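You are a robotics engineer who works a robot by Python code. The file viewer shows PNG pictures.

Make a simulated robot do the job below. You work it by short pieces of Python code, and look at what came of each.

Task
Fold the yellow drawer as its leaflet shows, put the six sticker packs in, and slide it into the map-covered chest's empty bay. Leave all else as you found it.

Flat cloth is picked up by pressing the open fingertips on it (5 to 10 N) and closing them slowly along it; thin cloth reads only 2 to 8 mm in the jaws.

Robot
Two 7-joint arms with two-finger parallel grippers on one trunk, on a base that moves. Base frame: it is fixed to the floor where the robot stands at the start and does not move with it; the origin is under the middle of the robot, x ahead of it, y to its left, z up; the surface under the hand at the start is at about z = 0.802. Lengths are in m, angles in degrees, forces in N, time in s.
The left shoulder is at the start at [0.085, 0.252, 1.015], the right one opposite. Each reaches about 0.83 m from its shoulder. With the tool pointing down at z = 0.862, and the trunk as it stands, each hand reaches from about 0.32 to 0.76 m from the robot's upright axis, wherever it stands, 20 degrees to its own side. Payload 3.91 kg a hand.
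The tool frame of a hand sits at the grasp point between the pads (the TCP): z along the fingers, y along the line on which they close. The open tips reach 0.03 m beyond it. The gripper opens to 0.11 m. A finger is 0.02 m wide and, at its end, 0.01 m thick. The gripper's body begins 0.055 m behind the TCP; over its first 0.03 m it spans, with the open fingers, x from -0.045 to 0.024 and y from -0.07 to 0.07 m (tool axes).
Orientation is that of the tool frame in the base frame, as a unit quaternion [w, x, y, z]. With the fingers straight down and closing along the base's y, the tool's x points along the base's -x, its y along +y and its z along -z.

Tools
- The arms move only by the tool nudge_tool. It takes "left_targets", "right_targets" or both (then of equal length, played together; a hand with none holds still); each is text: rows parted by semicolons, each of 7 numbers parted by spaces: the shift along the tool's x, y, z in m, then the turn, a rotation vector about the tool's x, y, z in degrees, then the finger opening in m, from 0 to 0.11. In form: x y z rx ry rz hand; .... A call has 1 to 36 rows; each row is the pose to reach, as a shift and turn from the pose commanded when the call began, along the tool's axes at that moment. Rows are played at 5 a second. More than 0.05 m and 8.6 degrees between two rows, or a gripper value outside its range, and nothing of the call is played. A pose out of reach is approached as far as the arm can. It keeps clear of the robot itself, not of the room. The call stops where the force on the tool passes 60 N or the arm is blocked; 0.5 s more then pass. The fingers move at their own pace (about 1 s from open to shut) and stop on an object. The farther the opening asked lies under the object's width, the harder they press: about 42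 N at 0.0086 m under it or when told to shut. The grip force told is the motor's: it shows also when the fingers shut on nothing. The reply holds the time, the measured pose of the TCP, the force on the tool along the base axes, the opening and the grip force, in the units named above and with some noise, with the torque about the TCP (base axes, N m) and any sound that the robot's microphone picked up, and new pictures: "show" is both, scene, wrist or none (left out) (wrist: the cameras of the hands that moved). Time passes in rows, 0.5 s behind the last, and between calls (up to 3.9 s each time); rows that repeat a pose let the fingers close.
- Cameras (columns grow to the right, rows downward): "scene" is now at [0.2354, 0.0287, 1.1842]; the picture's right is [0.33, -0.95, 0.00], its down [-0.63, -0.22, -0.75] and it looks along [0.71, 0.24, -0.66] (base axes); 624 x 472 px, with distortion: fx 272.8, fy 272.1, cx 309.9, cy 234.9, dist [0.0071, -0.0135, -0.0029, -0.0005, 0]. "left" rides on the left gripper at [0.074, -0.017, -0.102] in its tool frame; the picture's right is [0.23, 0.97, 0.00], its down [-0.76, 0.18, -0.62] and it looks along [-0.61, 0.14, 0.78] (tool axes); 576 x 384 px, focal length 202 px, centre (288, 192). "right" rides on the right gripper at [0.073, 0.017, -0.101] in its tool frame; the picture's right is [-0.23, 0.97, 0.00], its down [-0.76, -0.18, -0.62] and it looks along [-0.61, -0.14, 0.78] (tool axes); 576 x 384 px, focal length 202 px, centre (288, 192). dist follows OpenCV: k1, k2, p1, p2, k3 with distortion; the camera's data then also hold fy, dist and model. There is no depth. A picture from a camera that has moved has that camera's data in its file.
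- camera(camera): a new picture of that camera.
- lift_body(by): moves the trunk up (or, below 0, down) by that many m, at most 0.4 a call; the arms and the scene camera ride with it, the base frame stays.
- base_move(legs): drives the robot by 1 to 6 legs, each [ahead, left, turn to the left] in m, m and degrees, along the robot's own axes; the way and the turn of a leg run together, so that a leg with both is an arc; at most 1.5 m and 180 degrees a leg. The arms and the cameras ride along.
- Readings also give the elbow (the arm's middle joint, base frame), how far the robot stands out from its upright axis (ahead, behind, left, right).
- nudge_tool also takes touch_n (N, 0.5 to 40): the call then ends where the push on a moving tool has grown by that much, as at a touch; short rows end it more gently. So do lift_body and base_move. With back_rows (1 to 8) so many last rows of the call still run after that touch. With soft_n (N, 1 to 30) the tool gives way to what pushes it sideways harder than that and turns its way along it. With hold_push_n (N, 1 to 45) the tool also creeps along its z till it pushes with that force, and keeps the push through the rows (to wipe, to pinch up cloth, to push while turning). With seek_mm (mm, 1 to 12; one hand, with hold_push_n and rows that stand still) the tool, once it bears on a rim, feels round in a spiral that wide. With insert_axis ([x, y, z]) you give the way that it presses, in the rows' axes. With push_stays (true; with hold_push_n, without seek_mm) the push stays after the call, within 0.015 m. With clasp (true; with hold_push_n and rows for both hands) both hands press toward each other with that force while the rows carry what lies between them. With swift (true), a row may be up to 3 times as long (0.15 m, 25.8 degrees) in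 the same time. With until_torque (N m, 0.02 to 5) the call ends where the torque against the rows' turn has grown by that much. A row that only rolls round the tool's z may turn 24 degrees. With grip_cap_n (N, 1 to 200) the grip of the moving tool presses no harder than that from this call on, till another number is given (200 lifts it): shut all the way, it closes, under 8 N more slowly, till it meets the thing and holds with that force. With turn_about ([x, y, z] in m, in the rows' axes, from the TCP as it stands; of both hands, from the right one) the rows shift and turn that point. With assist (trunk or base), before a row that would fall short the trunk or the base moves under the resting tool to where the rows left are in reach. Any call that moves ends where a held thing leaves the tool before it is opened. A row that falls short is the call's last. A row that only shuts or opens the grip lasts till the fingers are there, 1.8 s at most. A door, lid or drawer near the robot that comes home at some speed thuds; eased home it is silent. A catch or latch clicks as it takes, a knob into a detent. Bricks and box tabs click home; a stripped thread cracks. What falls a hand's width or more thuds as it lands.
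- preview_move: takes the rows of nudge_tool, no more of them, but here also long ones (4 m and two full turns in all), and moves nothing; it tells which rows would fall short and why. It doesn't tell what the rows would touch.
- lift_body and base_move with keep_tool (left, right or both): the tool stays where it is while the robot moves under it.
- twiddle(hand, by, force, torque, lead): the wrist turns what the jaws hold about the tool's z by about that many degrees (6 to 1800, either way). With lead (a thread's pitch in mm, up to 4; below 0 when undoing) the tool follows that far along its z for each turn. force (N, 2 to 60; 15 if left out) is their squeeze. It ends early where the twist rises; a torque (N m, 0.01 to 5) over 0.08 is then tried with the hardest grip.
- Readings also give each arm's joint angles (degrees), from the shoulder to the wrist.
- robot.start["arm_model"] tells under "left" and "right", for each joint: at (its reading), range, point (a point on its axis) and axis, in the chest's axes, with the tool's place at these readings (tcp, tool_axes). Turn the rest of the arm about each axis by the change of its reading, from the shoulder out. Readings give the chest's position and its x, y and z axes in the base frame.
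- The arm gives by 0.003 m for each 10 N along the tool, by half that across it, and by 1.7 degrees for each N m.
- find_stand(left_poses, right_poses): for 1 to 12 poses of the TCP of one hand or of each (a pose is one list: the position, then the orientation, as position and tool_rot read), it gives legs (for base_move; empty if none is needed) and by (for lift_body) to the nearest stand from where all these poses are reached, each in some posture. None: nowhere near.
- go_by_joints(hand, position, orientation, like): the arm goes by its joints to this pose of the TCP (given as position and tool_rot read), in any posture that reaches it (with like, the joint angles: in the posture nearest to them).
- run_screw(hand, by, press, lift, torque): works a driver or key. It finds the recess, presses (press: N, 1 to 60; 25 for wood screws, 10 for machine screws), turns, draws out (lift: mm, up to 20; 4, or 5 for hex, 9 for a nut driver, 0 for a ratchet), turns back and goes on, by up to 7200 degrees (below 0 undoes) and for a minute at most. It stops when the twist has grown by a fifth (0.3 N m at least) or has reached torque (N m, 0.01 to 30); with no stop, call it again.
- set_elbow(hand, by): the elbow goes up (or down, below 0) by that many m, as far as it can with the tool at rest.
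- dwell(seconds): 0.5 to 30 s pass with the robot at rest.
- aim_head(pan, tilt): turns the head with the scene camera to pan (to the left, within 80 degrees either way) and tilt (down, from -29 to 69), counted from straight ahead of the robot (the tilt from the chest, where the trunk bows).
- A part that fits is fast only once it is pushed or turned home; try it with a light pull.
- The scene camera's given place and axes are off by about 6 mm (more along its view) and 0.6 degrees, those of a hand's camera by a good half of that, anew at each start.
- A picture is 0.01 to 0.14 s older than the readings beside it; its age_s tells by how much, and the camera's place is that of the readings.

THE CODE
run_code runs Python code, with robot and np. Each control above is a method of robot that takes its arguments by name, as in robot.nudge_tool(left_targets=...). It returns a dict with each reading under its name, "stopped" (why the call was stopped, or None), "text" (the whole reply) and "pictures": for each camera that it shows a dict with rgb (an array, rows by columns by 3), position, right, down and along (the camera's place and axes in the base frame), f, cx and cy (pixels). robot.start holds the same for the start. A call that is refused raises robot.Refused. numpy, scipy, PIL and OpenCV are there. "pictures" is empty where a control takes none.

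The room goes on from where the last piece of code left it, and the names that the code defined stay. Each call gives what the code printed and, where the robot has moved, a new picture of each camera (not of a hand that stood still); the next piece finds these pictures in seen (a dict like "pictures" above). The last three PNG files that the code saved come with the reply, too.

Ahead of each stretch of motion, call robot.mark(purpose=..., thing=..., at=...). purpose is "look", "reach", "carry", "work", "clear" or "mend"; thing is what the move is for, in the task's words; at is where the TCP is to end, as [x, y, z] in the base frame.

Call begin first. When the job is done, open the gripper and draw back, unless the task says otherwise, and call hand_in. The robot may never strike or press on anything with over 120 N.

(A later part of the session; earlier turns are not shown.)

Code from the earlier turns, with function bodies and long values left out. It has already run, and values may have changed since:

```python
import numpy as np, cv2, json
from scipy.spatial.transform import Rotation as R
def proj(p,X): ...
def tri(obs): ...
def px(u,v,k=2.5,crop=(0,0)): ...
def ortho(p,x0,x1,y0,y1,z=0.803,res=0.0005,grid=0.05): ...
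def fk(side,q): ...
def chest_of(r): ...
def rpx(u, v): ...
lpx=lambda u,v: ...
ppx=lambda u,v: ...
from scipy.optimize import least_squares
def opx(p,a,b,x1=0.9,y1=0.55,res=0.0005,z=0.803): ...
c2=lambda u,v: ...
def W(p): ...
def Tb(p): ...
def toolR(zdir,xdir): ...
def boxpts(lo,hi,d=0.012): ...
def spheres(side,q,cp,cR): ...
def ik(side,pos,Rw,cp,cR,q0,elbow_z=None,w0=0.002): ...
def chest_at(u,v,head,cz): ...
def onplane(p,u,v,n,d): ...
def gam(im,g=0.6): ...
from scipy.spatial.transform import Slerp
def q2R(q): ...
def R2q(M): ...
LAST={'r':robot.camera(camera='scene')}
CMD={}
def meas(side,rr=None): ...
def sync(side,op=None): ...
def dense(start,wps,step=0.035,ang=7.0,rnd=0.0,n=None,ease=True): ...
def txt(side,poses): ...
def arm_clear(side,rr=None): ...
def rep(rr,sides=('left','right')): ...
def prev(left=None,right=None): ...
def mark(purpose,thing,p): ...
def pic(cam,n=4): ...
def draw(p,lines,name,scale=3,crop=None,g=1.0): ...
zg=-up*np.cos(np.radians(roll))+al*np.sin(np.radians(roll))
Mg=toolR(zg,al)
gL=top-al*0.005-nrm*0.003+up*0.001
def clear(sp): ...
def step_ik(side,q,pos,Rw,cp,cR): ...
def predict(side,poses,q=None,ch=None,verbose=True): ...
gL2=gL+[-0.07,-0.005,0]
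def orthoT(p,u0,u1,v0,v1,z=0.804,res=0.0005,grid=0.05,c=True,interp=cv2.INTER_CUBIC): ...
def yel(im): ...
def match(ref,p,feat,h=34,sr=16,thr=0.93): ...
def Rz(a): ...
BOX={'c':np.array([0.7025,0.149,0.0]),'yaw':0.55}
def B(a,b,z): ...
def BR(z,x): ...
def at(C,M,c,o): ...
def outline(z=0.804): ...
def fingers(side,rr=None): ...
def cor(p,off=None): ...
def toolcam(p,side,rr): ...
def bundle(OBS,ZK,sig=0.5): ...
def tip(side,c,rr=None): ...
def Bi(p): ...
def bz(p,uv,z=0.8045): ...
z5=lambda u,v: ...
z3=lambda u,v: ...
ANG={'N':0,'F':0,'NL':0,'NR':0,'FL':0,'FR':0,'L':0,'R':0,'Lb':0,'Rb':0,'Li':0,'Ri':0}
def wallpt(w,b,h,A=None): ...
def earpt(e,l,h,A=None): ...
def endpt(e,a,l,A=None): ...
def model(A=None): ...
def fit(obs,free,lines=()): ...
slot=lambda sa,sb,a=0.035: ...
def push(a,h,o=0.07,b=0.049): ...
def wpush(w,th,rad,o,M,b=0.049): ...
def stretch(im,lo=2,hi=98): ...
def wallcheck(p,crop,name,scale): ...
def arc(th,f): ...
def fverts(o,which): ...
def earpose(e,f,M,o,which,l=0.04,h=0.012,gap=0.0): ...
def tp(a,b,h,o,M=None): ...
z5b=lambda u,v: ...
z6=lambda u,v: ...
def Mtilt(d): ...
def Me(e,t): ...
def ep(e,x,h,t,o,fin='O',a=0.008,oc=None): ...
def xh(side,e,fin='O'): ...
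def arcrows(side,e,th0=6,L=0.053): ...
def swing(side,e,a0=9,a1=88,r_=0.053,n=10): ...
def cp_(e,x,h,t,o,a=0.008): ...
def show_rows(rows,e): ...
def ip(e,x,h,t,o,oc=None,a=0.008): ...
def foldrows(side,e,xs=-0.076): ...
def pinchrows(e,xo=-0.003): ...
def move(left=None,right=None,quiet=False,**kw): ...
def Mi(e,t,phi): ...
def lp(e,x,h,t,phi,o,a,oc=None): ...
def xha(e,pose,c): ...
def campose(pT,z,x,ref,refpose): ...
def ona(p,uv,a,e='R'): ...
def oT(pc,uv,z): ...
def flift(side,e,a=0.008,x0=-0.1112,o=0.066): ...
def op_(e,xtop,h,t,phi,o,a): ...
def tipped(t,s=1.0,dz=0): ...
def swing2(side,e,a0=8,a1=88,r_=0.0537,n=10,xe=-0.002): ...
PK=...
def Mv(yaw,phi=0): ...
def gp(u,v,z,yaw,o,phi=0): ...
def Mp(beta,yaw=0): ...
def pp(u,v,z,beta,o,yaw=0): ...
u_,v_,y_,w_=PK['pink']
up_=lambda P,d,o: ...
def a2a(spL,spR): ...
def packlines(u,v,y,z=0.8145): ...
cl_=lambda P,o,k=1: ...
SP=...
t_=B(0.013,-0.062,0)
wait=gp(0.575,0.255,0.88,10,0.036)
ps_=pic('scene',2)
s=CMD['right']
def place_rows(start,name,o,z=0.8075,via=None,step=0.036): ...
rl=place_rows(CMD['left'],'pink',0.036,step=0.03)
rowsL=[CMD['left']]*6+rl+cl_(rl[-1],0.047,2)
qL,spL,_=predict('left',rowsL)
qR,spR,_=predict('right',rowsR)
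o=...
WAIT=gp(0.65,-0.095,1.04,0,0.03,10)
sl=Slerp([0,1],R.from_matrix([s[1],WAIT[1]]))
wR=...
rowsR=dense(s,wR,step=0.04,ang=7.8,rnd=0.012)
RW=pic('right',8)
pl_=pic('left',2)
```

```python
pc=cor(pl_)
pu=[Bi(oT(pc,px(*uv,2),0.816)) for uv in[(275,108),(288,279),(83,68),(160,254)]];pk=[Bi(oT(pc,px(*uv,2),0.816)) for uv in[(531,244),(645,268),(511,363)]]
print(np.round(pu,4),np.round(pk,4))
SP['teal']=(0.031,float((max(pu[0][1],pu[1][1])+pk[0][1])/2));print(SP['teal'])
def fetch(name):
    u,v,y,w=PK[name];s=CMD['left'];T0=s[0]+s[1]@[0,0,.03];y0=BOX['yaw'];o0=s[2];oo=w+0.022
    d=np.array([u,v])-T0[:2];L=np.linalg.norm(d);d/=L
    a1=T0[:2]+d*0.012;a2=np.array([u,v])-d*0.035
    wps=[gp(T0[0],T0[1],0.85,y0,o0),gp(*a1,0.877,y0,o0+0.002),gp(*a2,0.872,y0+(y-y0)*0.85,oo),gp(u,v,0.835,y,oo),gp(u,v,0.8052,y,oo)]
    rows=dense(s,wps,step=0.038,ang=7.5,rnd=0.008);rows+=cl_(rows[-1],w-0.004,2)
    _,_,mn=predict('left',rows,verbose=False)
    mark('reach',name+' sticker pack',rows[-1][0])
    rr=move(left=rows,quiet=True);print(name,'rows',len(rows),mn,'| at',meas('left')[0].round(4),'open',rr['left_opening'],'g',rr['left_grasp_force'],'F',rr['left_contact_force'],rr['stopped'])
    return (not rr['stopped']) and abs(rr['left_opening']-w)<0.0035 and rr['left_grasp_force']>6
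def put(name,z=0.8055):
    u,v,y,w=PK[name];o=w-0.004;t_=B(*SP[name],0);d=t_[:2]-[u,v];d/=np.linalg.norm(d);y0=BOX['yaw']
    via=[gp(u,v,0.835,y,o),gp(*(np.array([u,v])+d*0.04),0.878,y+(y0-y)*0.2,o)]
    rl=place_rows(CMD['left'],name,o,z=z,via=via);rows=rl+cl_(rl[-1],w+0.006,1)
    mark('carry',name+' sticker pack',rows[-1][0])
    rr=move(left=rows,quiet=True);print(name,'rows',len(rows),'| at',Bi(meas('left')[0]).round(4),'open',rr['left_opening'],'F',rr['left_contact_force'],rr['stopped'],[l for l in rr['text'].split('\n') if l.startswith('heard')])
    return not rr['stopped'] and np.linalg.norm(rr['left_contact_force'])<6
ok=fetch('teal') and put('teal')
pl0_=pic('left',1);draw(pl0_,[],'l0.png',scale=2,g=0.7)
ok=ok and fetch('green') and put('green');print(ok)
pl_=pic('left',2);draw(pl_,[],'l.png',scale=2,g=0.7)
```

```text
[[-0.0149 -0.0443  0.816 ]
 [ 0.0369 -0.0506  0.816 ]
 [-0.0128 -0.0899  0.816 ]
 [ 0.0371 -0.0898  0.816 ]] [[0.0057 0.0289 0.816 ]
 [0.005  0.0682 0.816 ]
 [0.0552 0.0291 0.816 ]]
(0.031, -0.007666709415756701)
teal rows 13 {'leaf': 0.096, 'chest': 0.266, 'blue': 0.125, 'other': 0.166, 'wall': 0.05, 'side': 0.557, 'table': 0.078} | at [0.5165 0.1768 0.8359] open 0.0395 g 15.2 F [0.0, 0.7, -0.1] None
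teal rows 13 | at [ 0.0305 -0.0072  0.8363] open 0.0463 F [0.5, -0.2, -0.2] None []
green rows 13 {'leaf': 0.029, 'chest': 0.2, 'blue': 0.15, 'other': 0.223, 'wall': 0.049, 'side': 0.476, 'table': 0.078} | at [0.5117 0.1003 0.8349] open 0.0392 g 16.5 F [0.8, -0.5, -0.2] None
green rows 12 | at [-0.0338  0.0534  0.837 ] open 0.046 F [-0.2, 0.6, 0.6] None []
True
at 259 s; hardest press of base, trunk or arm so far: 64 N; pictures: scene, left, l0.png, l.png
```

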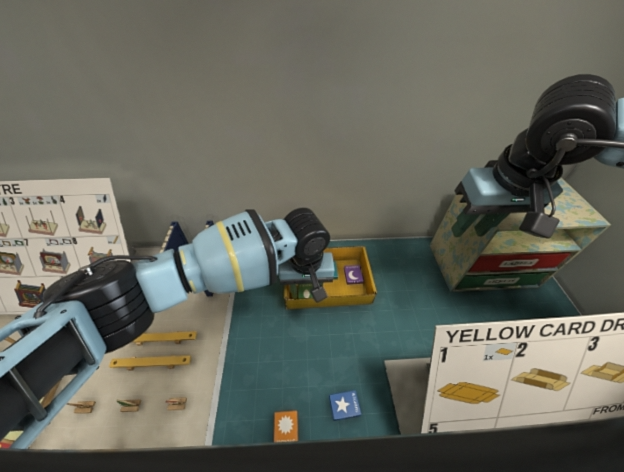

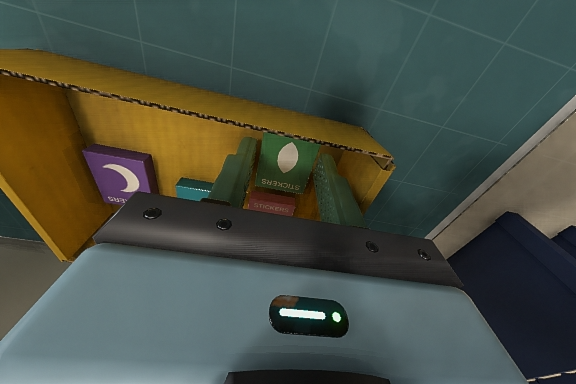

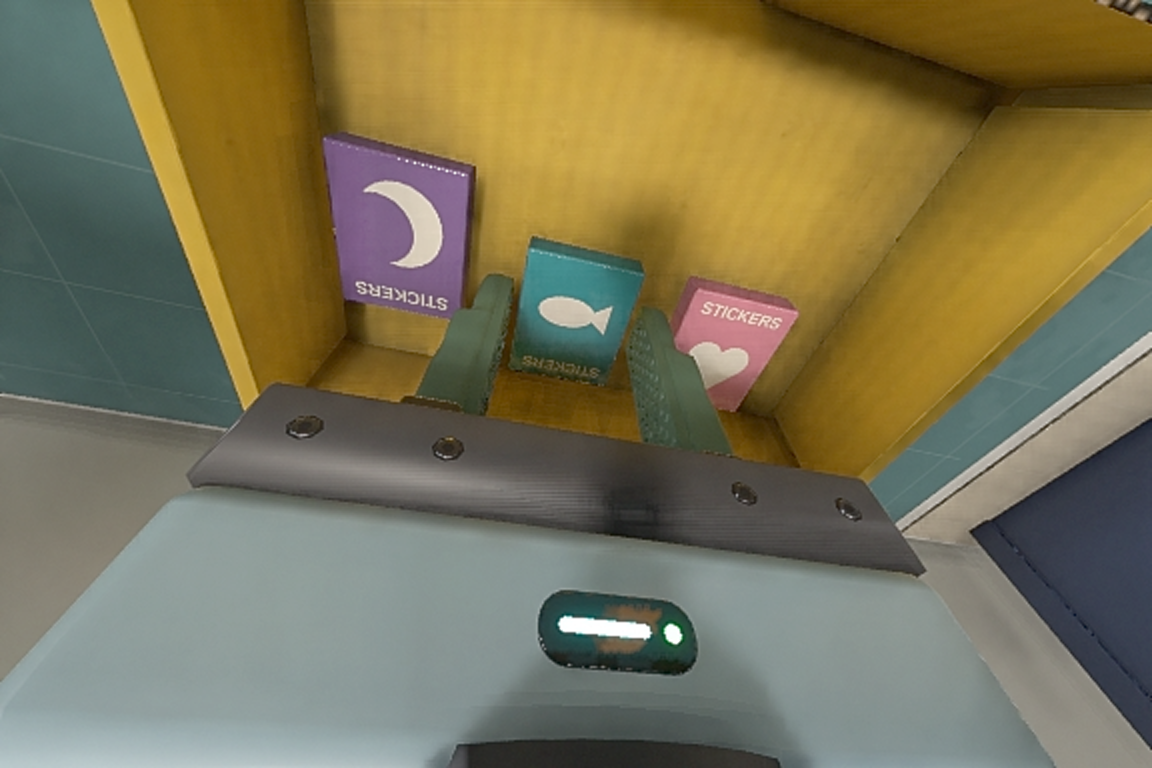

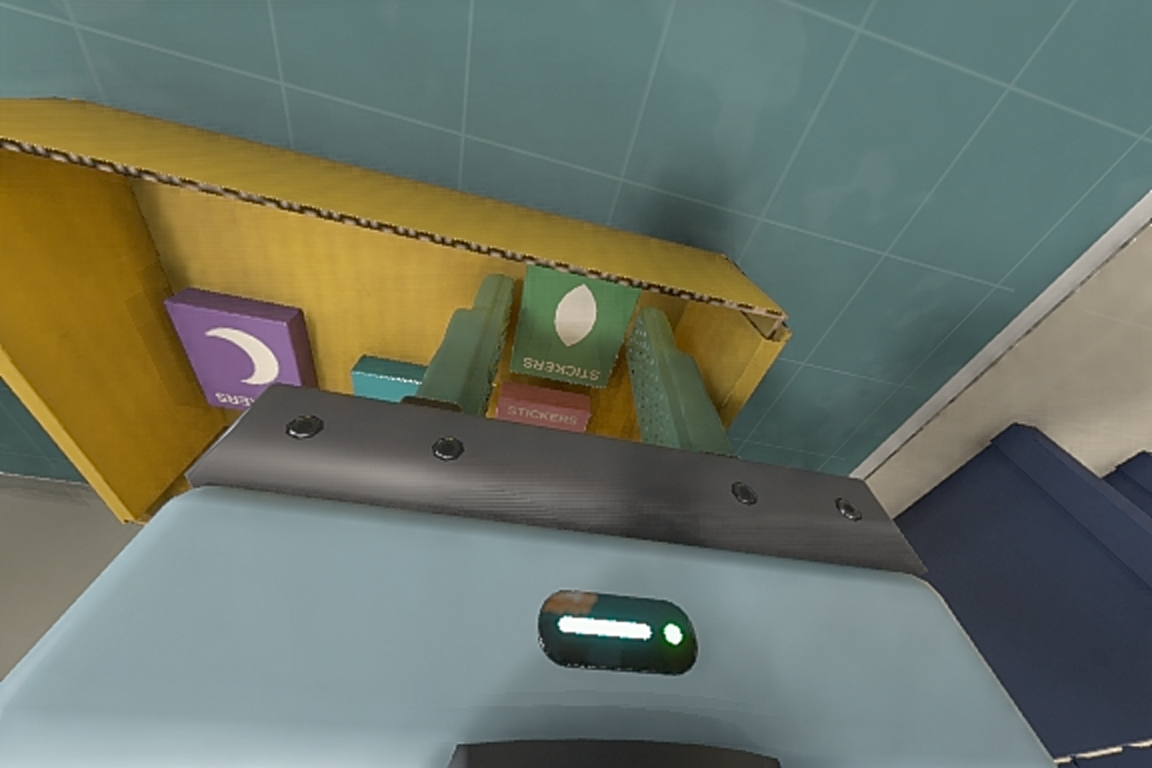

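```python
SP['star']=(-0.038,-0.0425);SP['orange']=(-0.033,0.008)
u,v,y,w=PK['star'];q_,sps,mn=predict('left',dense(CMD['left'],[gp(0.66,0.18,0.877,1,0.05),gp(u+0.03,v+0.01,0.872,y,0.07),gp(u,v,0.8052,y,0.07)]))
if mn['leaf']>0.005:
    ok=fetch('star');print(arm_clear('left'))
    ok=ok and put('star');print(ok)
    pl_=pic('left',2);draw(pl_,[],'l.png',scale=2,g=0.7)
```

```text
pred left [ 67.   1. -93. 105.  51. -97. 109.] elbow [0.485 0.427 1.007] err 0.0001 {'leaf': 0.035, 'chest': 0.256, 'blue': 0.117, 'other': 0.196, 'wall': 0.118, 'side': 0.502, 'table': 0.078}
star rows 14 {'leaf': 0.027, 'chest': 0.255, 'blue': 0.117, 'other': 0.198, 'wall': 0.114, 'side': 0.502, 'table': 0.078} | at [0.4392 0.1228 0.8366] open 0.0491 g 16.1 F [0.0, -0.3, 0.6] None
{'leaf': 0.035, 'chest': 0.29, 'blue': 0.151, 'other': 0.213, 'wall': 0.288, 'side': 0.503, 'table': 0.079}
star rows 13 | at [-0.0371 -0.0411  0.8357] open 0.0561 F [-0.1, 0.4, 0.1] None []
True
at 265 s; hardest press of base, trunk or arm so far: 64 N; pictures: scene, left, l.png
```

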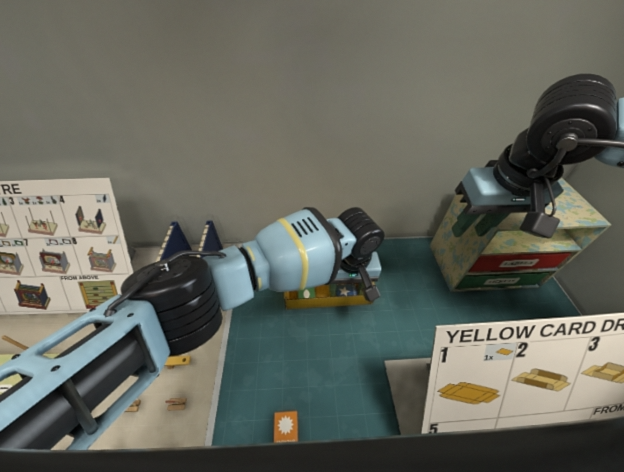

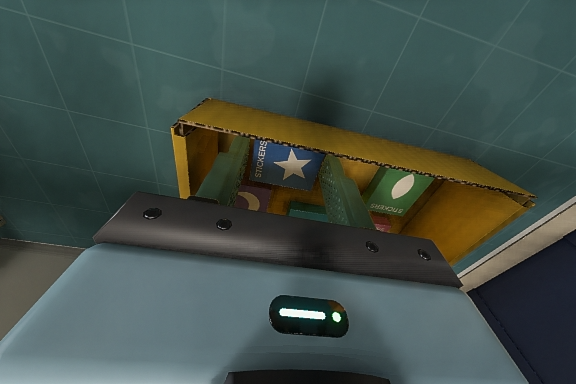

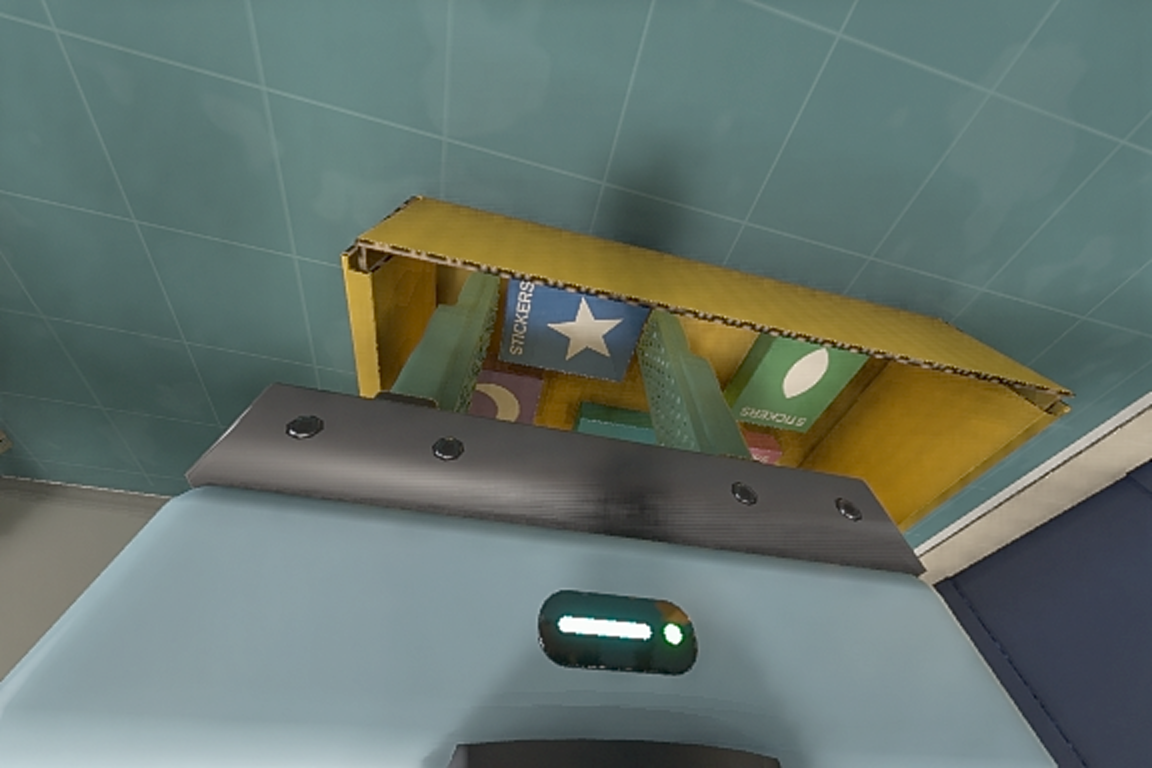

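```python
SP['orange']=(-0.033,0.0075)
ok=fetch('orange');print(arm_clear('left'))
ok=ok and put('orange',z=0.8172);print(ok)
pl_=pic('left',3);draw(pl_,[],'l.png',scale=2,g=0.7)
RW=pic('right',8);draw(RW,[],'r.png',scale=4,crop=(10,60,300,280),g=0.8)
SW=pic('scene',8);draw(SW,[],'s.png',scale=5,crop=(420,160,624,310),g=0.8)
```

```text
orange rows 15 {'leaf': 0.074, 'chest': 0.175, 'blue': 0.151, 'other': 0.12, 'wall': 0.117, 'side': 0.466, 'table': 0.078} | at [0.4085 0.232  0.8364] open 0.0392 g 16.3 F [-0.3, -0.8, -0.3] None
{'leaf': 0.12, 'chest': 0.395, 'blue': 0.161, 'other': 0.124, 'wall': 0.293, 'side': 0.608, 'table': 0.079}
orange rows 14 | at [-0.0316  0.009   0.8497] open 0.046 F [0.0, -0.1, -0.1] None []
True
at 272 s; hardest press of base, trunk or arm so far: 64 N; pictures: scene, left, l.png, r.png, s.png
```

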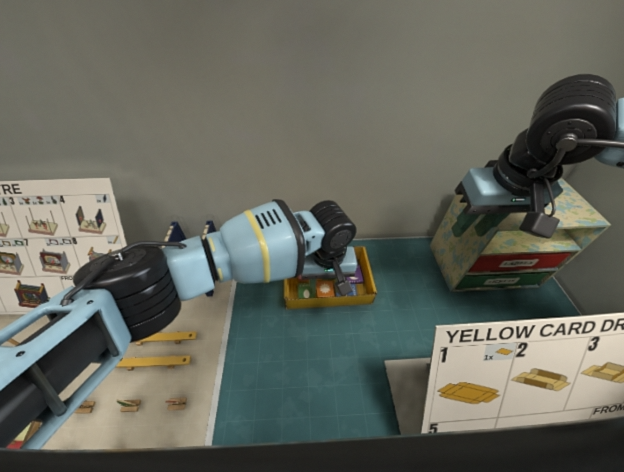

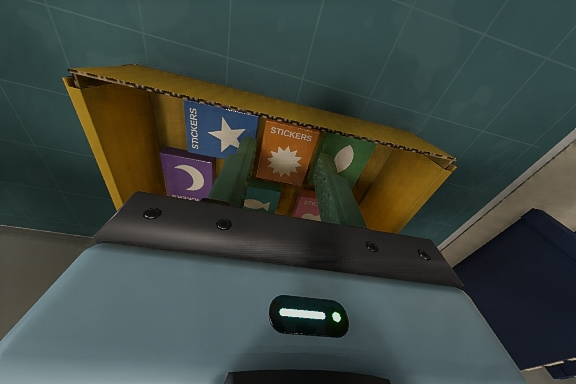

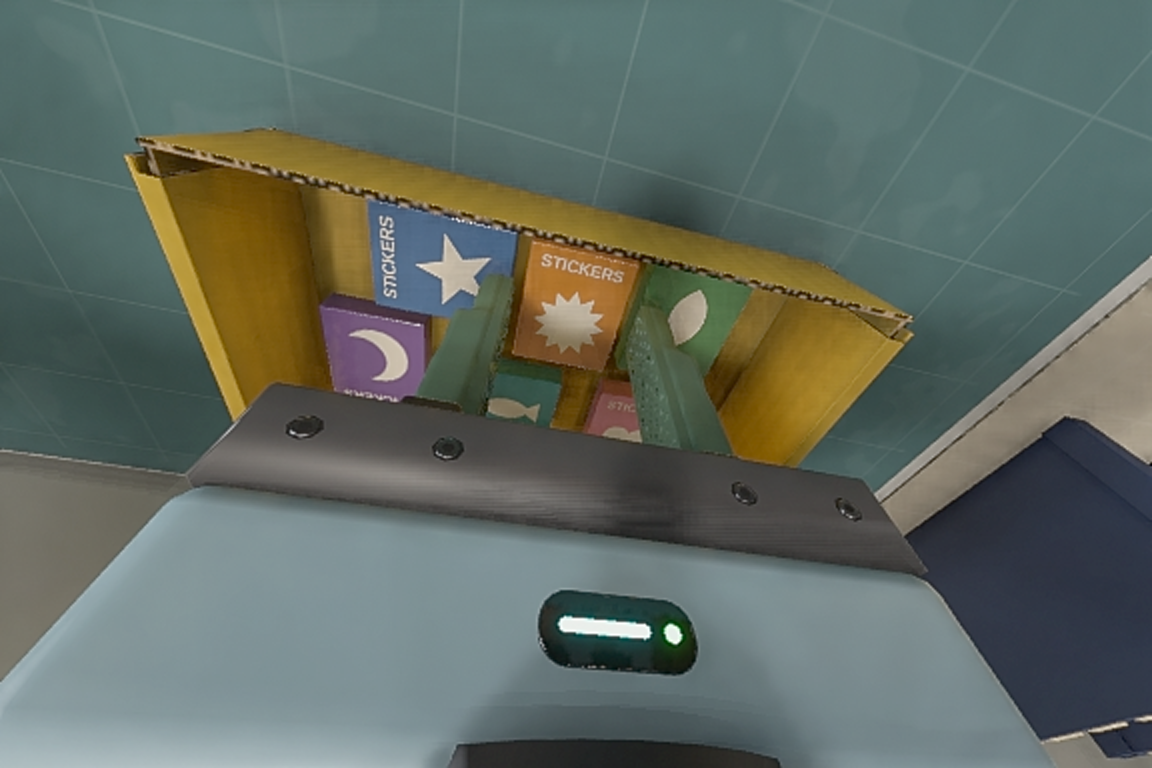

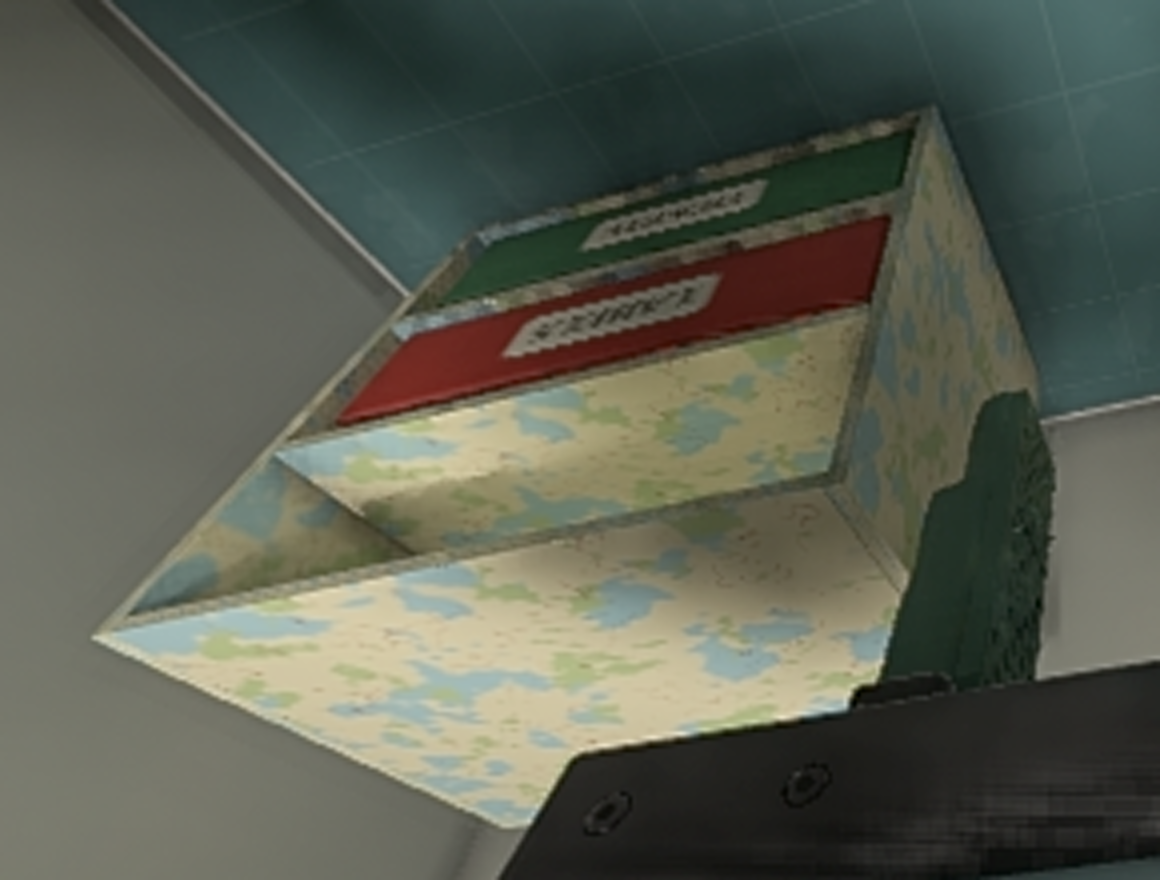

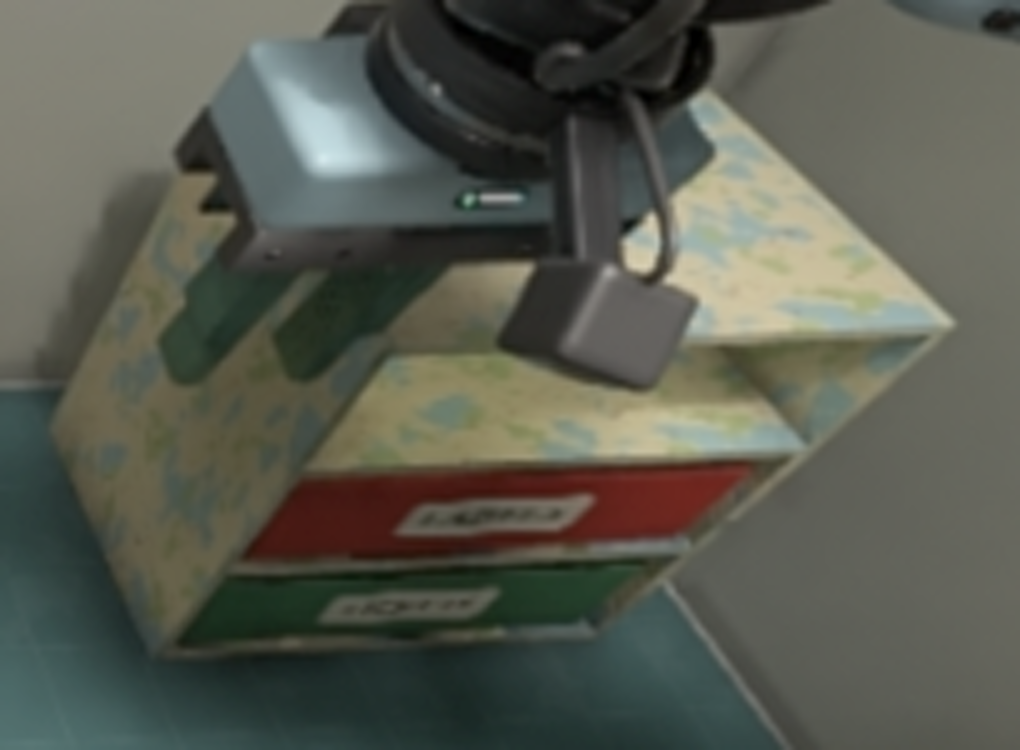

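```python
CH={'u':0.668,'vl':-0.167,'w':0.225,'yaw':0.0,'zt':1.0245,'zf':0.949,'t':0.004,'d':0.148}
def cpnt(s_,z,dp=0,P=None):
    P=P or CH;return np.array([P['u'],P['vl'],z])+Rz(P['yaw'])@np.array([dp,-s_,0])
r4=(10,60);s5=(420,160)
F_={'bl':lambda P:cpnt(0,0.8025,0,P),'br':lambda P:cpnt(P['w'],0.8025,0,P),'tl':lambda P:cpnt(0,P['zt'],0,P),'tr':lambda P:cpnt(P['w'],P['zt'],0,P),
    'fl':lambda P:cpnt(P['t'],P['zf'],0,P),'fr':lambda P:cpnt(P['w']-P['t'],P['zf'],0,P),'cl':lambda P:cpnt(P['t'],P['zt']-P['t'],0,P),'cr':lambda P:cpnt(P['w']-P['t'],P['zt']-P['t'],0,P),
    'trb':lambda P:cpnt(P['w'],P['zt'],P['d'],P),'blb':lambda P:cpnt(0,0.8025,P['d'],P)}
OB=[(RW,px(*uv,4,r4),k) for k,uv in[('bl',(933,105)),('br',(475,230)),('tl',(843,480)),('tr',(92,637)),('fl',(868,309)),('fr',(274,455)),('cl',(830,471)),('cr',(128,615)),('trb',(507,829))]]
OB+=[(SW,px(*uv,5,s5),k) for k,uv in[('bl',(160,657)),('br',(598,637)),('tr',(956,322)),('fl',(302,472)),('fr',(808,447)),('cr',(927,339)),('blb',(52,432))]]
def fitch(OB,wts={'right':1,'scene':0.6,'left':1}):
    ks=list(CH);cs_={id(p):cor(p) for p,_,_ in OB}
    def f(x):
        P=dict(zip(ks,x));return np.concatenate([(proj(cs_[id(p)],W(F_[k](P)))[0]-uv)*wts[p['cam']] for p,uv,k in OB])
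    so=least_squares(f,[CH[k] for k in ks],x_scale=[.001,.001,.001,.3,.001,.001,.001,.001]);print(dict(zip(ks,so.x.round(4).tolist())));print(so.fun.round(1).reshape(-1,2).tolist());return dict(zip(ks,so.x))
P_r=fitch(OB[:9]);P_s=fitch(OB[9:]);CH=fitch(OB)
def chlines(P=None):
    P=P or CH;return [[F_[k](P) for k in('bl','br','tr','tl','bl')],[F_[k](P) for k in('fl','fr','cr','cl','fl')]]
draw(RW,chlines(),'r.png',scale=6,crop=(25,120,235,230),g=0.9)
draw(RW,[],'r2.png',scale=6,crop=(25,120,235,230),g=0.9)
```

```text
{'u': 0.6664, 'vl': -0.1647, 'w': 0.2279, 'yaw': 0.3851, 'zt': 1.0254, 'zf': 0.9528, 't': 0.0058, 'd': 0.1487}
[[0.7, -0.7], [-0.8, 0.1], [0.3, 0.5], [0.4, 0.0], [0.1, 0.7], [0.3, -0.4], [-0.8, -0.4], [-0.6, 0.4], [0.4, -0.8]]
{'u': 0.6681, 'vl': -0.1689, 'w': 0.2268, 'yaw': 0.1962, 'zt': 1.023, 'zf': 0.9503, 't': 0.0056, 'd': 0.1444}
[[-0.7, 0.1], [0.2, -0.3], [-0.2, 0.4], [0.5, -0.1], [-0.3, 0.1], [0.3, -0.3], [0.1, -0.0]]
{'u': 0.6666, 'vl': -0.165, 'w': 0.2279, 'yaw': 0.3642, 'zt': 1.0252, 'zf': 0.9526, 't': 0.0057, 'd': 0.1484}
[[0.6, -0.5], [-0.9, 0.1], [0.1, 0.5], [0.5, -0.1], [-0.0, 0.8], [0.2, -0.4], [-1.0, -0.3], [-0.6, 0.3], [0.1, -1.0], [-1.5, 0.5], [-0.3, -0.1], [-0.3, 0.2], [-0.0, -0.1], [-0.5, -0.1], [0.2, -0.5], [-1.0, -0.4]]
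at 272 s; hardest press of base, trunk or arm so far: 64 N; pictures: r.png, r2.png
```

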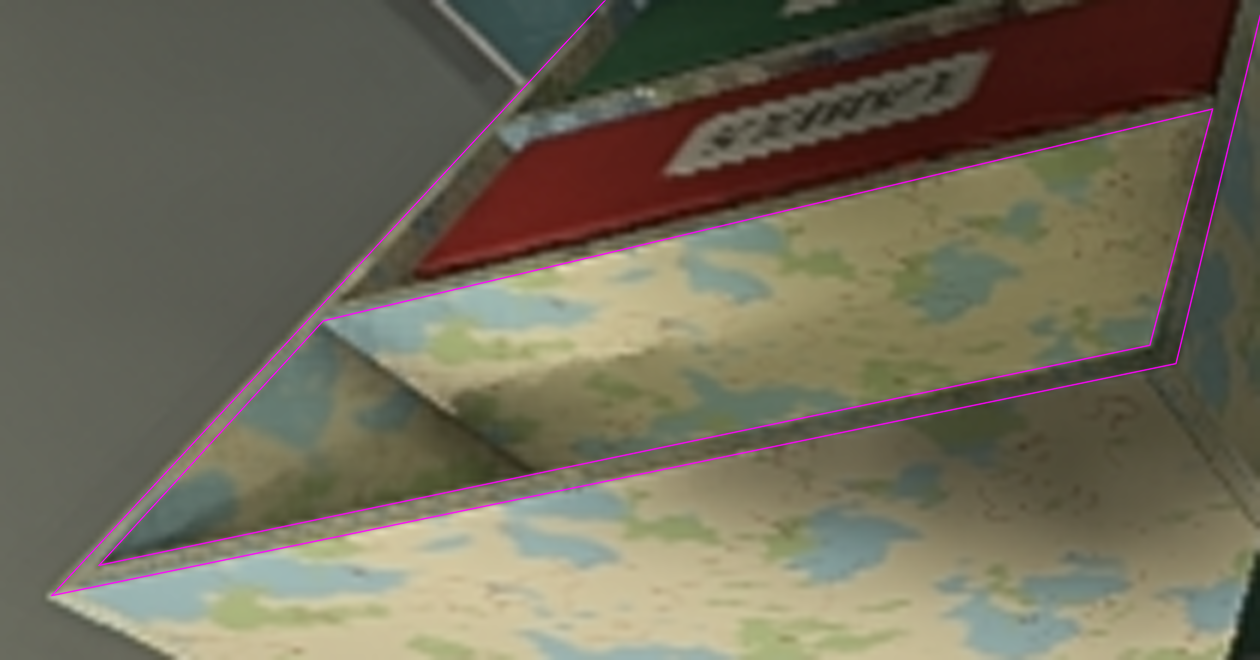

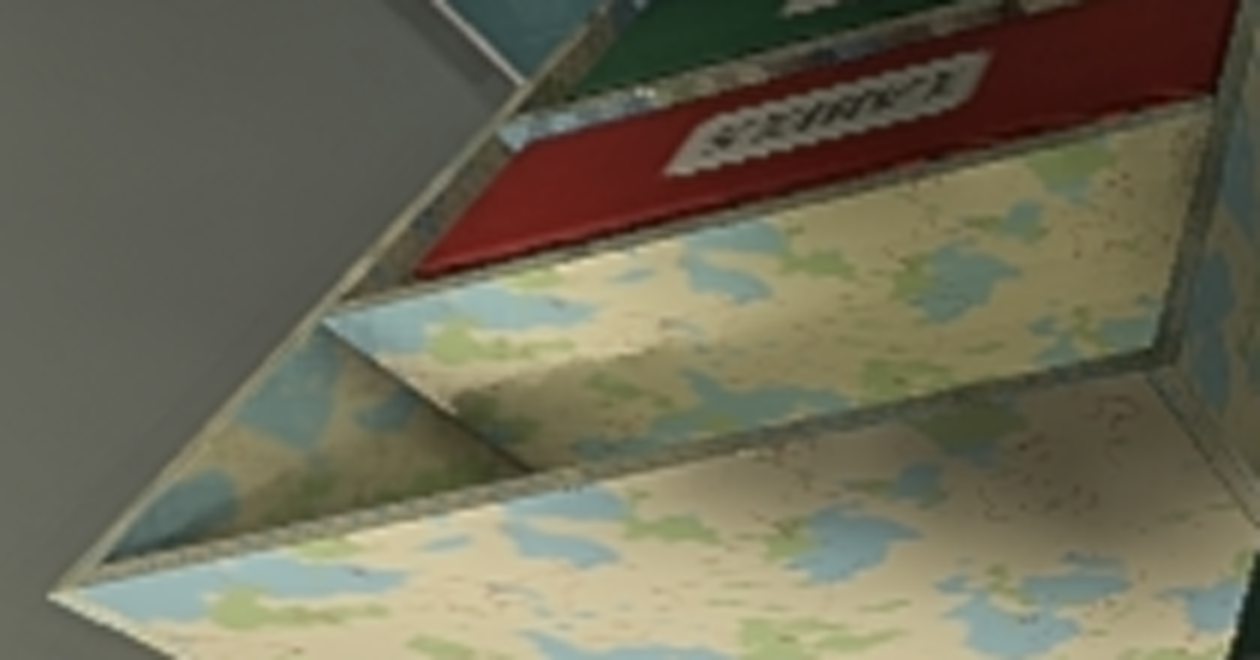

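```python
def chest_at(du,dv,dh=0):
    cp,cR=chest_of(LAST['r']);b=np.r_[LAST['r']['robot x, y, heading'][:2],0]
    return b+W(np.array([du,dv,0.]))+Rz(dh)@(cp-b),Rz(dh)@cR
yb=BOX['yaw'];yc=CH['yaw'];aG=-0.045
gD=B(aG,0.0995,0);grip=gp(gD[0],gD[1],0.826,yb,0.024)
appr=[gp(0.655,0.05,0.96,yb,0.024,5),gp(gD[0],gD[1]-0.01,0.89,yb,0.024),grip]
vG=CH['vl']-CH['t']-0.006-0.003
front=gp(0.5425,vG,0.983,yc,0);ins=gp(0.65,vG,0.981,yc,0)
carry=[gp(gD[0]-0.01,gD[1]-0.005,0.87,yb,0),gp(0.58,0.14,0.97,yc,0),gp(0.5425,0.04,0.99,yc,0),front]
push=[gp(0.65,vG,1.03,yc,0.02),gp(0.60,-0.25,1.03,yc,0),gp(0.60,-0.27,0.975,yc,0),gp(0.66,-0.27,0.975,yc,0)]
print(Mg.round(3),gL,gL2,zg)
for du,dv in[(0,0),(0,0.08),(-0.08,0),(-0.1,0.04)]:
    print('stand',du,dv);ch=chest_at(du,dv)
    q,_,_=predict('right',dense(CMD['right'],appr))
    q,_,_=predict('right',dense(grip,carry),q=q,ch=ch)
    q,_,_=predict('right',dense(front,[ins]),q=q,ch=ch)
    q,_,_=predict('right',dense(ins,push),q=q,ch=ch)
```

```text
[[ 0.285  0.866 -0.411]
 [ 0.82   0.002  0.572]
 [ 0.497 -0.5   -0.71 ]] [ 0.5469 -0.1814  1.0671] [ 0.4769 -0.1864  1.0671] [-0.4104  0.5716 -0.7086]
stand 0 0
pred right [ 101.    1. -114.   75.  -89.   65. -106.] elbow [ 0.56  -0.031  1.176] err 0.0001 {'leaf': 0.062, 'chest': 0.094, 'blue': 0.094, 'other': 0.249, 'wall': 0.127, 'side': 0.081, 'table': 0.099}
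pred right [ 131.   81. -120.  127.  -90.   83. -135.] elbow [ 0.307 -0.376  1.24 ] err 0.0 {'leaf': 0.032, 'chest': 0.096, 'blue': 0.099, 'other': 0.253, 'wall': 0.131, 'side': 0.022, 'table': 0.115}
pred right [ 126.   64. -119.  104.  -84.   77. -143.] elbow [ 0.393 -0.339  1.265] err 0.0001 {'leaf': 0.03, 'chest': 0.033, 'blue': 0.53, 'other': 0.668, 'wall': 0.14, 'side': 0.025, 'table': 0.254}
pred right [ 127.   69. -121.   93.  -83.   78. -159.] elbow [ 0.369 -0.353  1.256] err 0.0001 {'leaf': 0.039, 'chest': 0.026, 'blue': 0.535, 'other': 0.67, 'wall': 0.13, 'side': 0.024, 'table': 0.248}
stand 0 0.08
pred right [ 101.    1. -114.   75.  -89.   65. -106.] elbow [ 0.56  -0.031  1.176] err 0.0001 {'leaf': 0.062, 'chest': 0.094, 'blue': 0.094, 'other': 0.249, 'wall': 0.127, 'side': 0.081, 'table': 0.099}
pred right [ 134.   90. -121.  119.  -91.   87. -151.] elbow [ 0.261 -0.304  1.22 ] err 0.0001 {'leaf': 0.032, 'chest': 0.096, 'blue': 0.099, 'other': 0.253, 'wall': 0.131, 'side': 0.094, 'table': 0.115}
pred right [ 129.   70. -122.   97.  -84.   79. -156.] elbow [ 0.362 -0.276  1.258] err 0.0001 {'leaf': 0.03, 'chest': 0.033, 'blue': 0.53, 'other': 0.668, 'wall': 0.14, 'side': 0.095, 'table': 0.254}
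pred right [ 106.   73.  -94.   82.  -90.   86. -172.] elbow [ 0.352 -0.282  1.217] err 0.0012 {'leaf': 0.039, 'chest': 0.026, 'blue': 0.535, 'other': 0.67, 'wall': 0.13, 'side': 0.099, 'table': 0.248}
stand -0.08 0
pred right [ 101.    1. -114.   75.  -89.   65. -106.] elbow [ 0.56  -0.031  1.176] err 0.0001 {'leaf': 0.062, 'chest': 0.094, 'blue': 0.094, 'other': 0.249, 'wall': 0.127, 'side': 0.081, 'table': 0.099}
pred right [ 125.   69. -116.  111.  -86.   80. -140.] elbow [ 0.292 -0.352  1.256] err 0.0001 {'leaf': 0.032, 'chest': 0.096, 'blue': 0.099, 'other': 0.253, 'wall': 0.131, 'side': 0.046, 'table': 0.115}
pred right [ 120.   52. -114.   84.  -80.   78. -152.] elbow [ 0.371 -0.298  1.261] err 0.0001 {'leaf': 0.03, 'chest': 0.033, 'blue': 0.53, 'other': 0.668, 'wall': 0.14, 'side': 0.051, 'table': 0.254}
pred right [ 118.   55. -115.   71.  -78.   78. -167.] elbow [ 0.359 -0.31   1.252] err 0.0 {'leaf': 0.039, 'chest': 0.026, 'blue': 0.535, 'other': 0.67, 'wall': 0.13, 'side': 0.053, 'table': 0.248}
stand -0.1 0.04
pred right [ 101.    1. -114.   75.  -89.   65. -106.] elbow [ 0.56  -0.031  1.176] err 0.0001 {'leaf': 0.062, 'chest': 0.094, 'blue': 0.094, 'other': 0.249, 'wall': 0.127, 'side': 0.081, 'table': 0.099}
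pred right [ 125.   69. -116.  103.  -86.   80. -149.] elbow [ 0.269 -0.313  1.253] err 0.0001 {'leaf': 0.032, 'chest': 0.096, 'blue': 0.099, 'other': 0.253, 'wall': 0.131, 'side': 0.085, 'table': 0.115}
pred right [ 119.   51. -114.   74.  -79.   78. -161.] elbow [ 0.356 -0.255  1.256] err 0.0 {'leaf': 0.03, 'chest': 0.033, 'blue': 0.53, 'other': 0.668, 'wall': 0.14, 'side': 0.09, 'table': 0.254}
pred right [ 105.   55.  -93.   61.  -90.   85. -172.] elbow [ 0.345 -0.266  1.215] err 0.01 {'leaf': 0.039, 'chest': 0.025, 'blue': 0.535, 'other': 0.67, 'wall': 0.134, 'side': 0.099, 'table': 0.247}
at 272 s; hardest press of base, trunk or arm so far: 64 N; pictures: none, as the robot has not moved
```

```python
def Mleaf(roll):
    dn=np.array([-0.5,0,-0.866]);n_=np.array([0.866,0,-0.5]);z=dn*np.cos(np.radians(roll))+np.array([0,1,0])*np.sin(np.radians(roll));return np.stack([np.cross(n_,z),n_,z],1)
print(Mleaf(35).round(3))
push=[gp(0.65,vG,1.025,yc,0.02),gp(0.615,-0.235,1.02,yc-5,0,12),gp(0.61,-0.265,0.975,yc-5,0,15),gp(0.665,-0.265,0.975,yc-5,0,15)]
for du,dv in[(-0.12,0.0),(-0.12,0.03),(-0.08,0.06),(-0.05,0.08)]:
    print('stand',du,dv);ch=chest_at(du,dv)
    q,_,_=predict('right',dense(CMD['right'],appr),verbose=False)
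    q,_,_=predict('right',dense(grip,carry),q=q,ch=ch)
    q,_,_=predict('right',dense(front,[ins]),q=q,ch=ch,verbose=False)
    q,_,_=predict('right',dense(ins,push),q=q,ch=ch)
    for roll in(35,15):
        Ml=Mleaf(roll);g2=(gL2,Ml,0.03);g1=(gL,Ml,0.0)
        q2,_,_=predict('right',dense(push[-1],[gp(0.62,-0.24,1.06,-20,0.03,10),(gL2-Ml[:,2]*0.06,Ml,0.03),g2,g1]),q=q,ch=ch)
```

```text
[[ 0.287  0.866 -0.41 ]
 [ 0.819  0.     0.574]
 [ 0.497 -0.5   -0.709]]
stand -0.12 0.0
pred right [ 123.   63. -114.  101.  -85.   79. -144.] elbow [ 0.282 -0.335  1.258] err 0.0001 {'leaf': 0.032, 'chest': 0.096, 'blue': 0.099, 'other': 0.253, 'wall': 0.131, 'side': 0.063, 'table': 0.115}
pred right [ 117.   57. -113.   76.  -87.   64. -157.] elbow [ 0.31  -0.317  1.247] err 0.0 {'leaf': 0.012, 'chest': 0.03, 'blue': 0.535, 'other': 0.67, 'wall': 0.14, 'side': 0.051, 'table': 0.249}
pred right [ 119.   55. -116.   66.  -37.  100.  -72.] elbow [ 0.321 -0.308  1.254] err 0.0001 {'leaf': 0.028, 'chest': 0.045, 'blue': 0.609, 'other': 0.736, 'wall': 0.156, 'side': 0.05, 'table': 0.26}
pred right [ 123.   50. -118.   70.  -51.  104.  -69.] elbow [ 0.339 -0.288  1.273] err 0.0001 {'leaf': 0.043, 'chest': 0.045, 'blue': 0.566, 'other': 0.692, 'wall': 0.151, 'side': 0.066, 'table': 0.264}
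stand -0.12 0.03
pred right [ 123.   65. -115.   99.  -85.   80. -149.] elbow [ 0.269 -0.313  1.255] err 0.0001 {'leaf': 0.032, 'chest': 0.096, 'blue': 0.099, 'other': 0.253, 'wall': 0.131, 'side': 0.085, 'table': 0.115}
pred right [ 117.   58. -113.   72.  -85.   64. -163.] elbow [ 0.306 -0.29   1.245] err 0.0001 {'leaf': 0.012, 'chest': 0.03, 'blue': 0.535, 'other': 0.67, 'wall': 0.14, 'side': 0.078, 'table': 0.249}
pred right [ 119.   55. -117.   61.  -38.  104.  -76.] elbow [ 0.321 -0.278  1.252] err 0.0001 {'leaf': 0.028, 'chest': 0.045, 'blue': 0.609, 'other': 0.736, 'wall': 0.156, 'side': 0.068, 'table': 0.26}
pred right [ 123.   51. -119.   66.  -53.  106.  -73.] elbow [ 0.335 -0.262  1.271] err 0.0001 {'leaf': 0.043, 'chest': 0.045, 'blue': 0.566, 'other': 0.692, 'wall': 0.151, 'side': 0.091, 'table': 0.264}
stand -0.08 0.06
pred right [ 127.   74. -117.  105.  -87.   81. -151.] elbow [ 0.264 -0.304  1.249] err 0.0001 {'leaf': 0.032, 'chest': 0.096, 'blue': 0.099, 'other': 0.253, 'wall': 0.131, 'side': 0.094, 'table': 0.115}
pred right [ 121.   66. -117.   79.  -86.   64. -164.] elbow [ 0.306 -0.285  1.248] err 0.0001 {'leaf': 0.012, 'chest': 0.03, 'blue': 0.535, 'other': 0.67, 'wall': 0.14, 'side': 0.09, 'table': 0.249}
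pred right [ 124.   63. -121.   69.  -39.  103.  -77.] elbow [ 0.321 -0.275  1.257] err 0.0001 {'leaf': 0.028, 'chest': 0.045, 'blue': 0.609, 'other': 0.736, 'wall': 0.156, 'side': 0.071, 'table': 0.26}
pred right [ 127.   59. -122.   75.  -55.  105.  -73.] elbow [ 0.336 -0.264  1.274] err 0.0001 {'leaf': 0.043, 'chest': 0.045, 'blue': 0.566, 'other': 0.692, 'wall': 0.151, 'side': 0.099, 'table': 0.264}
stand -0.05 0.08
pred right [ 130.   80. -119.  109.  -88.   83. -153.] elbow [ 0.259 -0.296  1.239] err 0.0 {'leaf': 0.032, 'chest': 0.096, 'blue': 0.099, 'other': 0.253, 'wall': 0.131, 'side': 0.102, 'table': 0.115}
pred right [ 125.   72. -120.   83.  -87.   64. -165.] elbow [ 0.305 -0.28   1.247] err 0.0001 {'leaf': 0.012, 'chest': 0.03, 'blue': 0.535, 'other': 0.67, 'wall': 0.14, 'side': 0.1, 'table': 0.249}
pred right [ 127.   68. -124.   74.  -41.  104.  -78.] elbow [ 0.322 -0.271  1.257] err 0.0001 {'leaf': 0.028, 'chest': 0.045, 'blue': 0.609, 'other': 0.736, 'wall': 0.156, 'side': 0.074, 'table': 0.26}
pred right [ 130.   65. -124.   80.  -57.  106.  -73.] elbow [ 0.335 -0.262  1.272] err 0.0001 {'leaf': 0.043, 'chest': 0.045, 'blue': 0.566, 'other': 0.692, 'wall': 0.151, 'side': 0.106, 'table': 0.264}
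at 272 s; hardest press of base, trunk or arm so far: 64 N; pictures: none, as the robot has not moved
```

```python
s=CMD['left'];T0=s[0]+s[1]@[0,0,.03]
REST=gp(0.56,0.43,0.96,0,0.06)
rowsL=dense(s,[gp(T0[0],T0[1],0.865,yb,0.046),gp(0.65,0.20,0.91,yb,0.05),REST],step=0.04,rnd=0.012)
hovD=gp(gD[0],gD[1],0.872,yb,0.026)
sync('right',0.03)
rR=dense(CMD['right'],[gp(0.655,0.08,0.95,yb,0.026,4),gp(gD[0],gD[1]-0.015,0.895,yb,0.026),hovD],step=0.035,rnd=0.015)
rowsR=[CMD['right']]*1+rR
qL,spL,_=predict('left',rowsL);qR,spR,_=predict('right',rowsR);d_=a2a(spL,spR);print(len(rowsL),len(rowsR),d_)
prev(left=rowsL,right=rowsR)
if d_.min()>0.02:
    mark('reach','yellow drawer',grip[0])
    rr=move(left=rowsL,right=rowsR)
    RD=pic('right',6);draw(RD,[],'r.png',scale=3,crop=(0,0,380,260),g=0.8)
    ps_=pic('scene',3);draw(ps_,[],'s.png',scale=5,crop=(250,180,470,340),g=0.8)
```

```text
pred left [ 85.  55. -73. 128.  80. -96.  71.] elbow [0.432 0.709 1.151] err 0.0 {'leaf': 0.137, 'chest': 0.225, 'blue': 0.113, 'other': 0.131, 'wall': 0.113, 'side': 0.517, 'table': 0.108}
pred right [ 106.    3. -112.   79.  -86.   68. -105.] elbow [ 0.563 -0.04   1.205] err 0.0001 {'leaf': 0.068, 'chest': 0.094, 'blue': 0.108, 'other': 0.254, 'wall': 0.127, 'side': 0.071, 'table': 0.145}
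12 14 [0.133 0.11  0.097 0.094 0.084 0.081 0.082 0.087 0.096 0.107 0.111 0.105 0.096 0.094]
every row is in reach
t 275.4 stopped: None
  left p [0.5614 0.4308 0.9913] z [ 0.004 -0.    -1.   ] x [-1.     0.    -0.004] F [-0.5 -0.7  0.1] T [ 0.01  0.01 -0.03] open 0.0595 g 0.1
     q [85.9, 55.3, -73.8, 128.2, 80.0, -96.2, 70.6] elbow [0.43  0.709 1.153] {'leaf': 0.331, 'chest': 0.527, 'blue': 0.151, 'other': 0.168, 'wall': 0.228, 'side': 0.808, 'table': 0.235}
  right p [0.6627 0.2317 0.8996] z [ 0.  0. -1.] x [-1.   -0.02  0.  ] F [ 0.  -1.   0.2] T [ 0.01 -0.01 -0.05] open 0.0266 g 0.0
     q [105.7, 2.1, -112.3, 78.0, -85.9, 68.0, -106.1] elbow [ 0.562 -0.038  1.206] {'leaf': 0.083, 'chest': 0.185, 'blue': 0.106, 'other': 0.252, 'wall': 0.125, 'side': 0.349, 'table': 0.144}
  >> left joints allow a turn about the tool's z of: [240.0, -100.0]
  >> right joints allow a turn about the tool's z of: [280.0, -60.0]
  >> hardest press of base, trunk or arm so far: 64 N
  >> stops so far: 2
at 275 s; hardest press of base, trunk or arm so far: 64 N; pictures: scene, right, left, r.png, s.png
```

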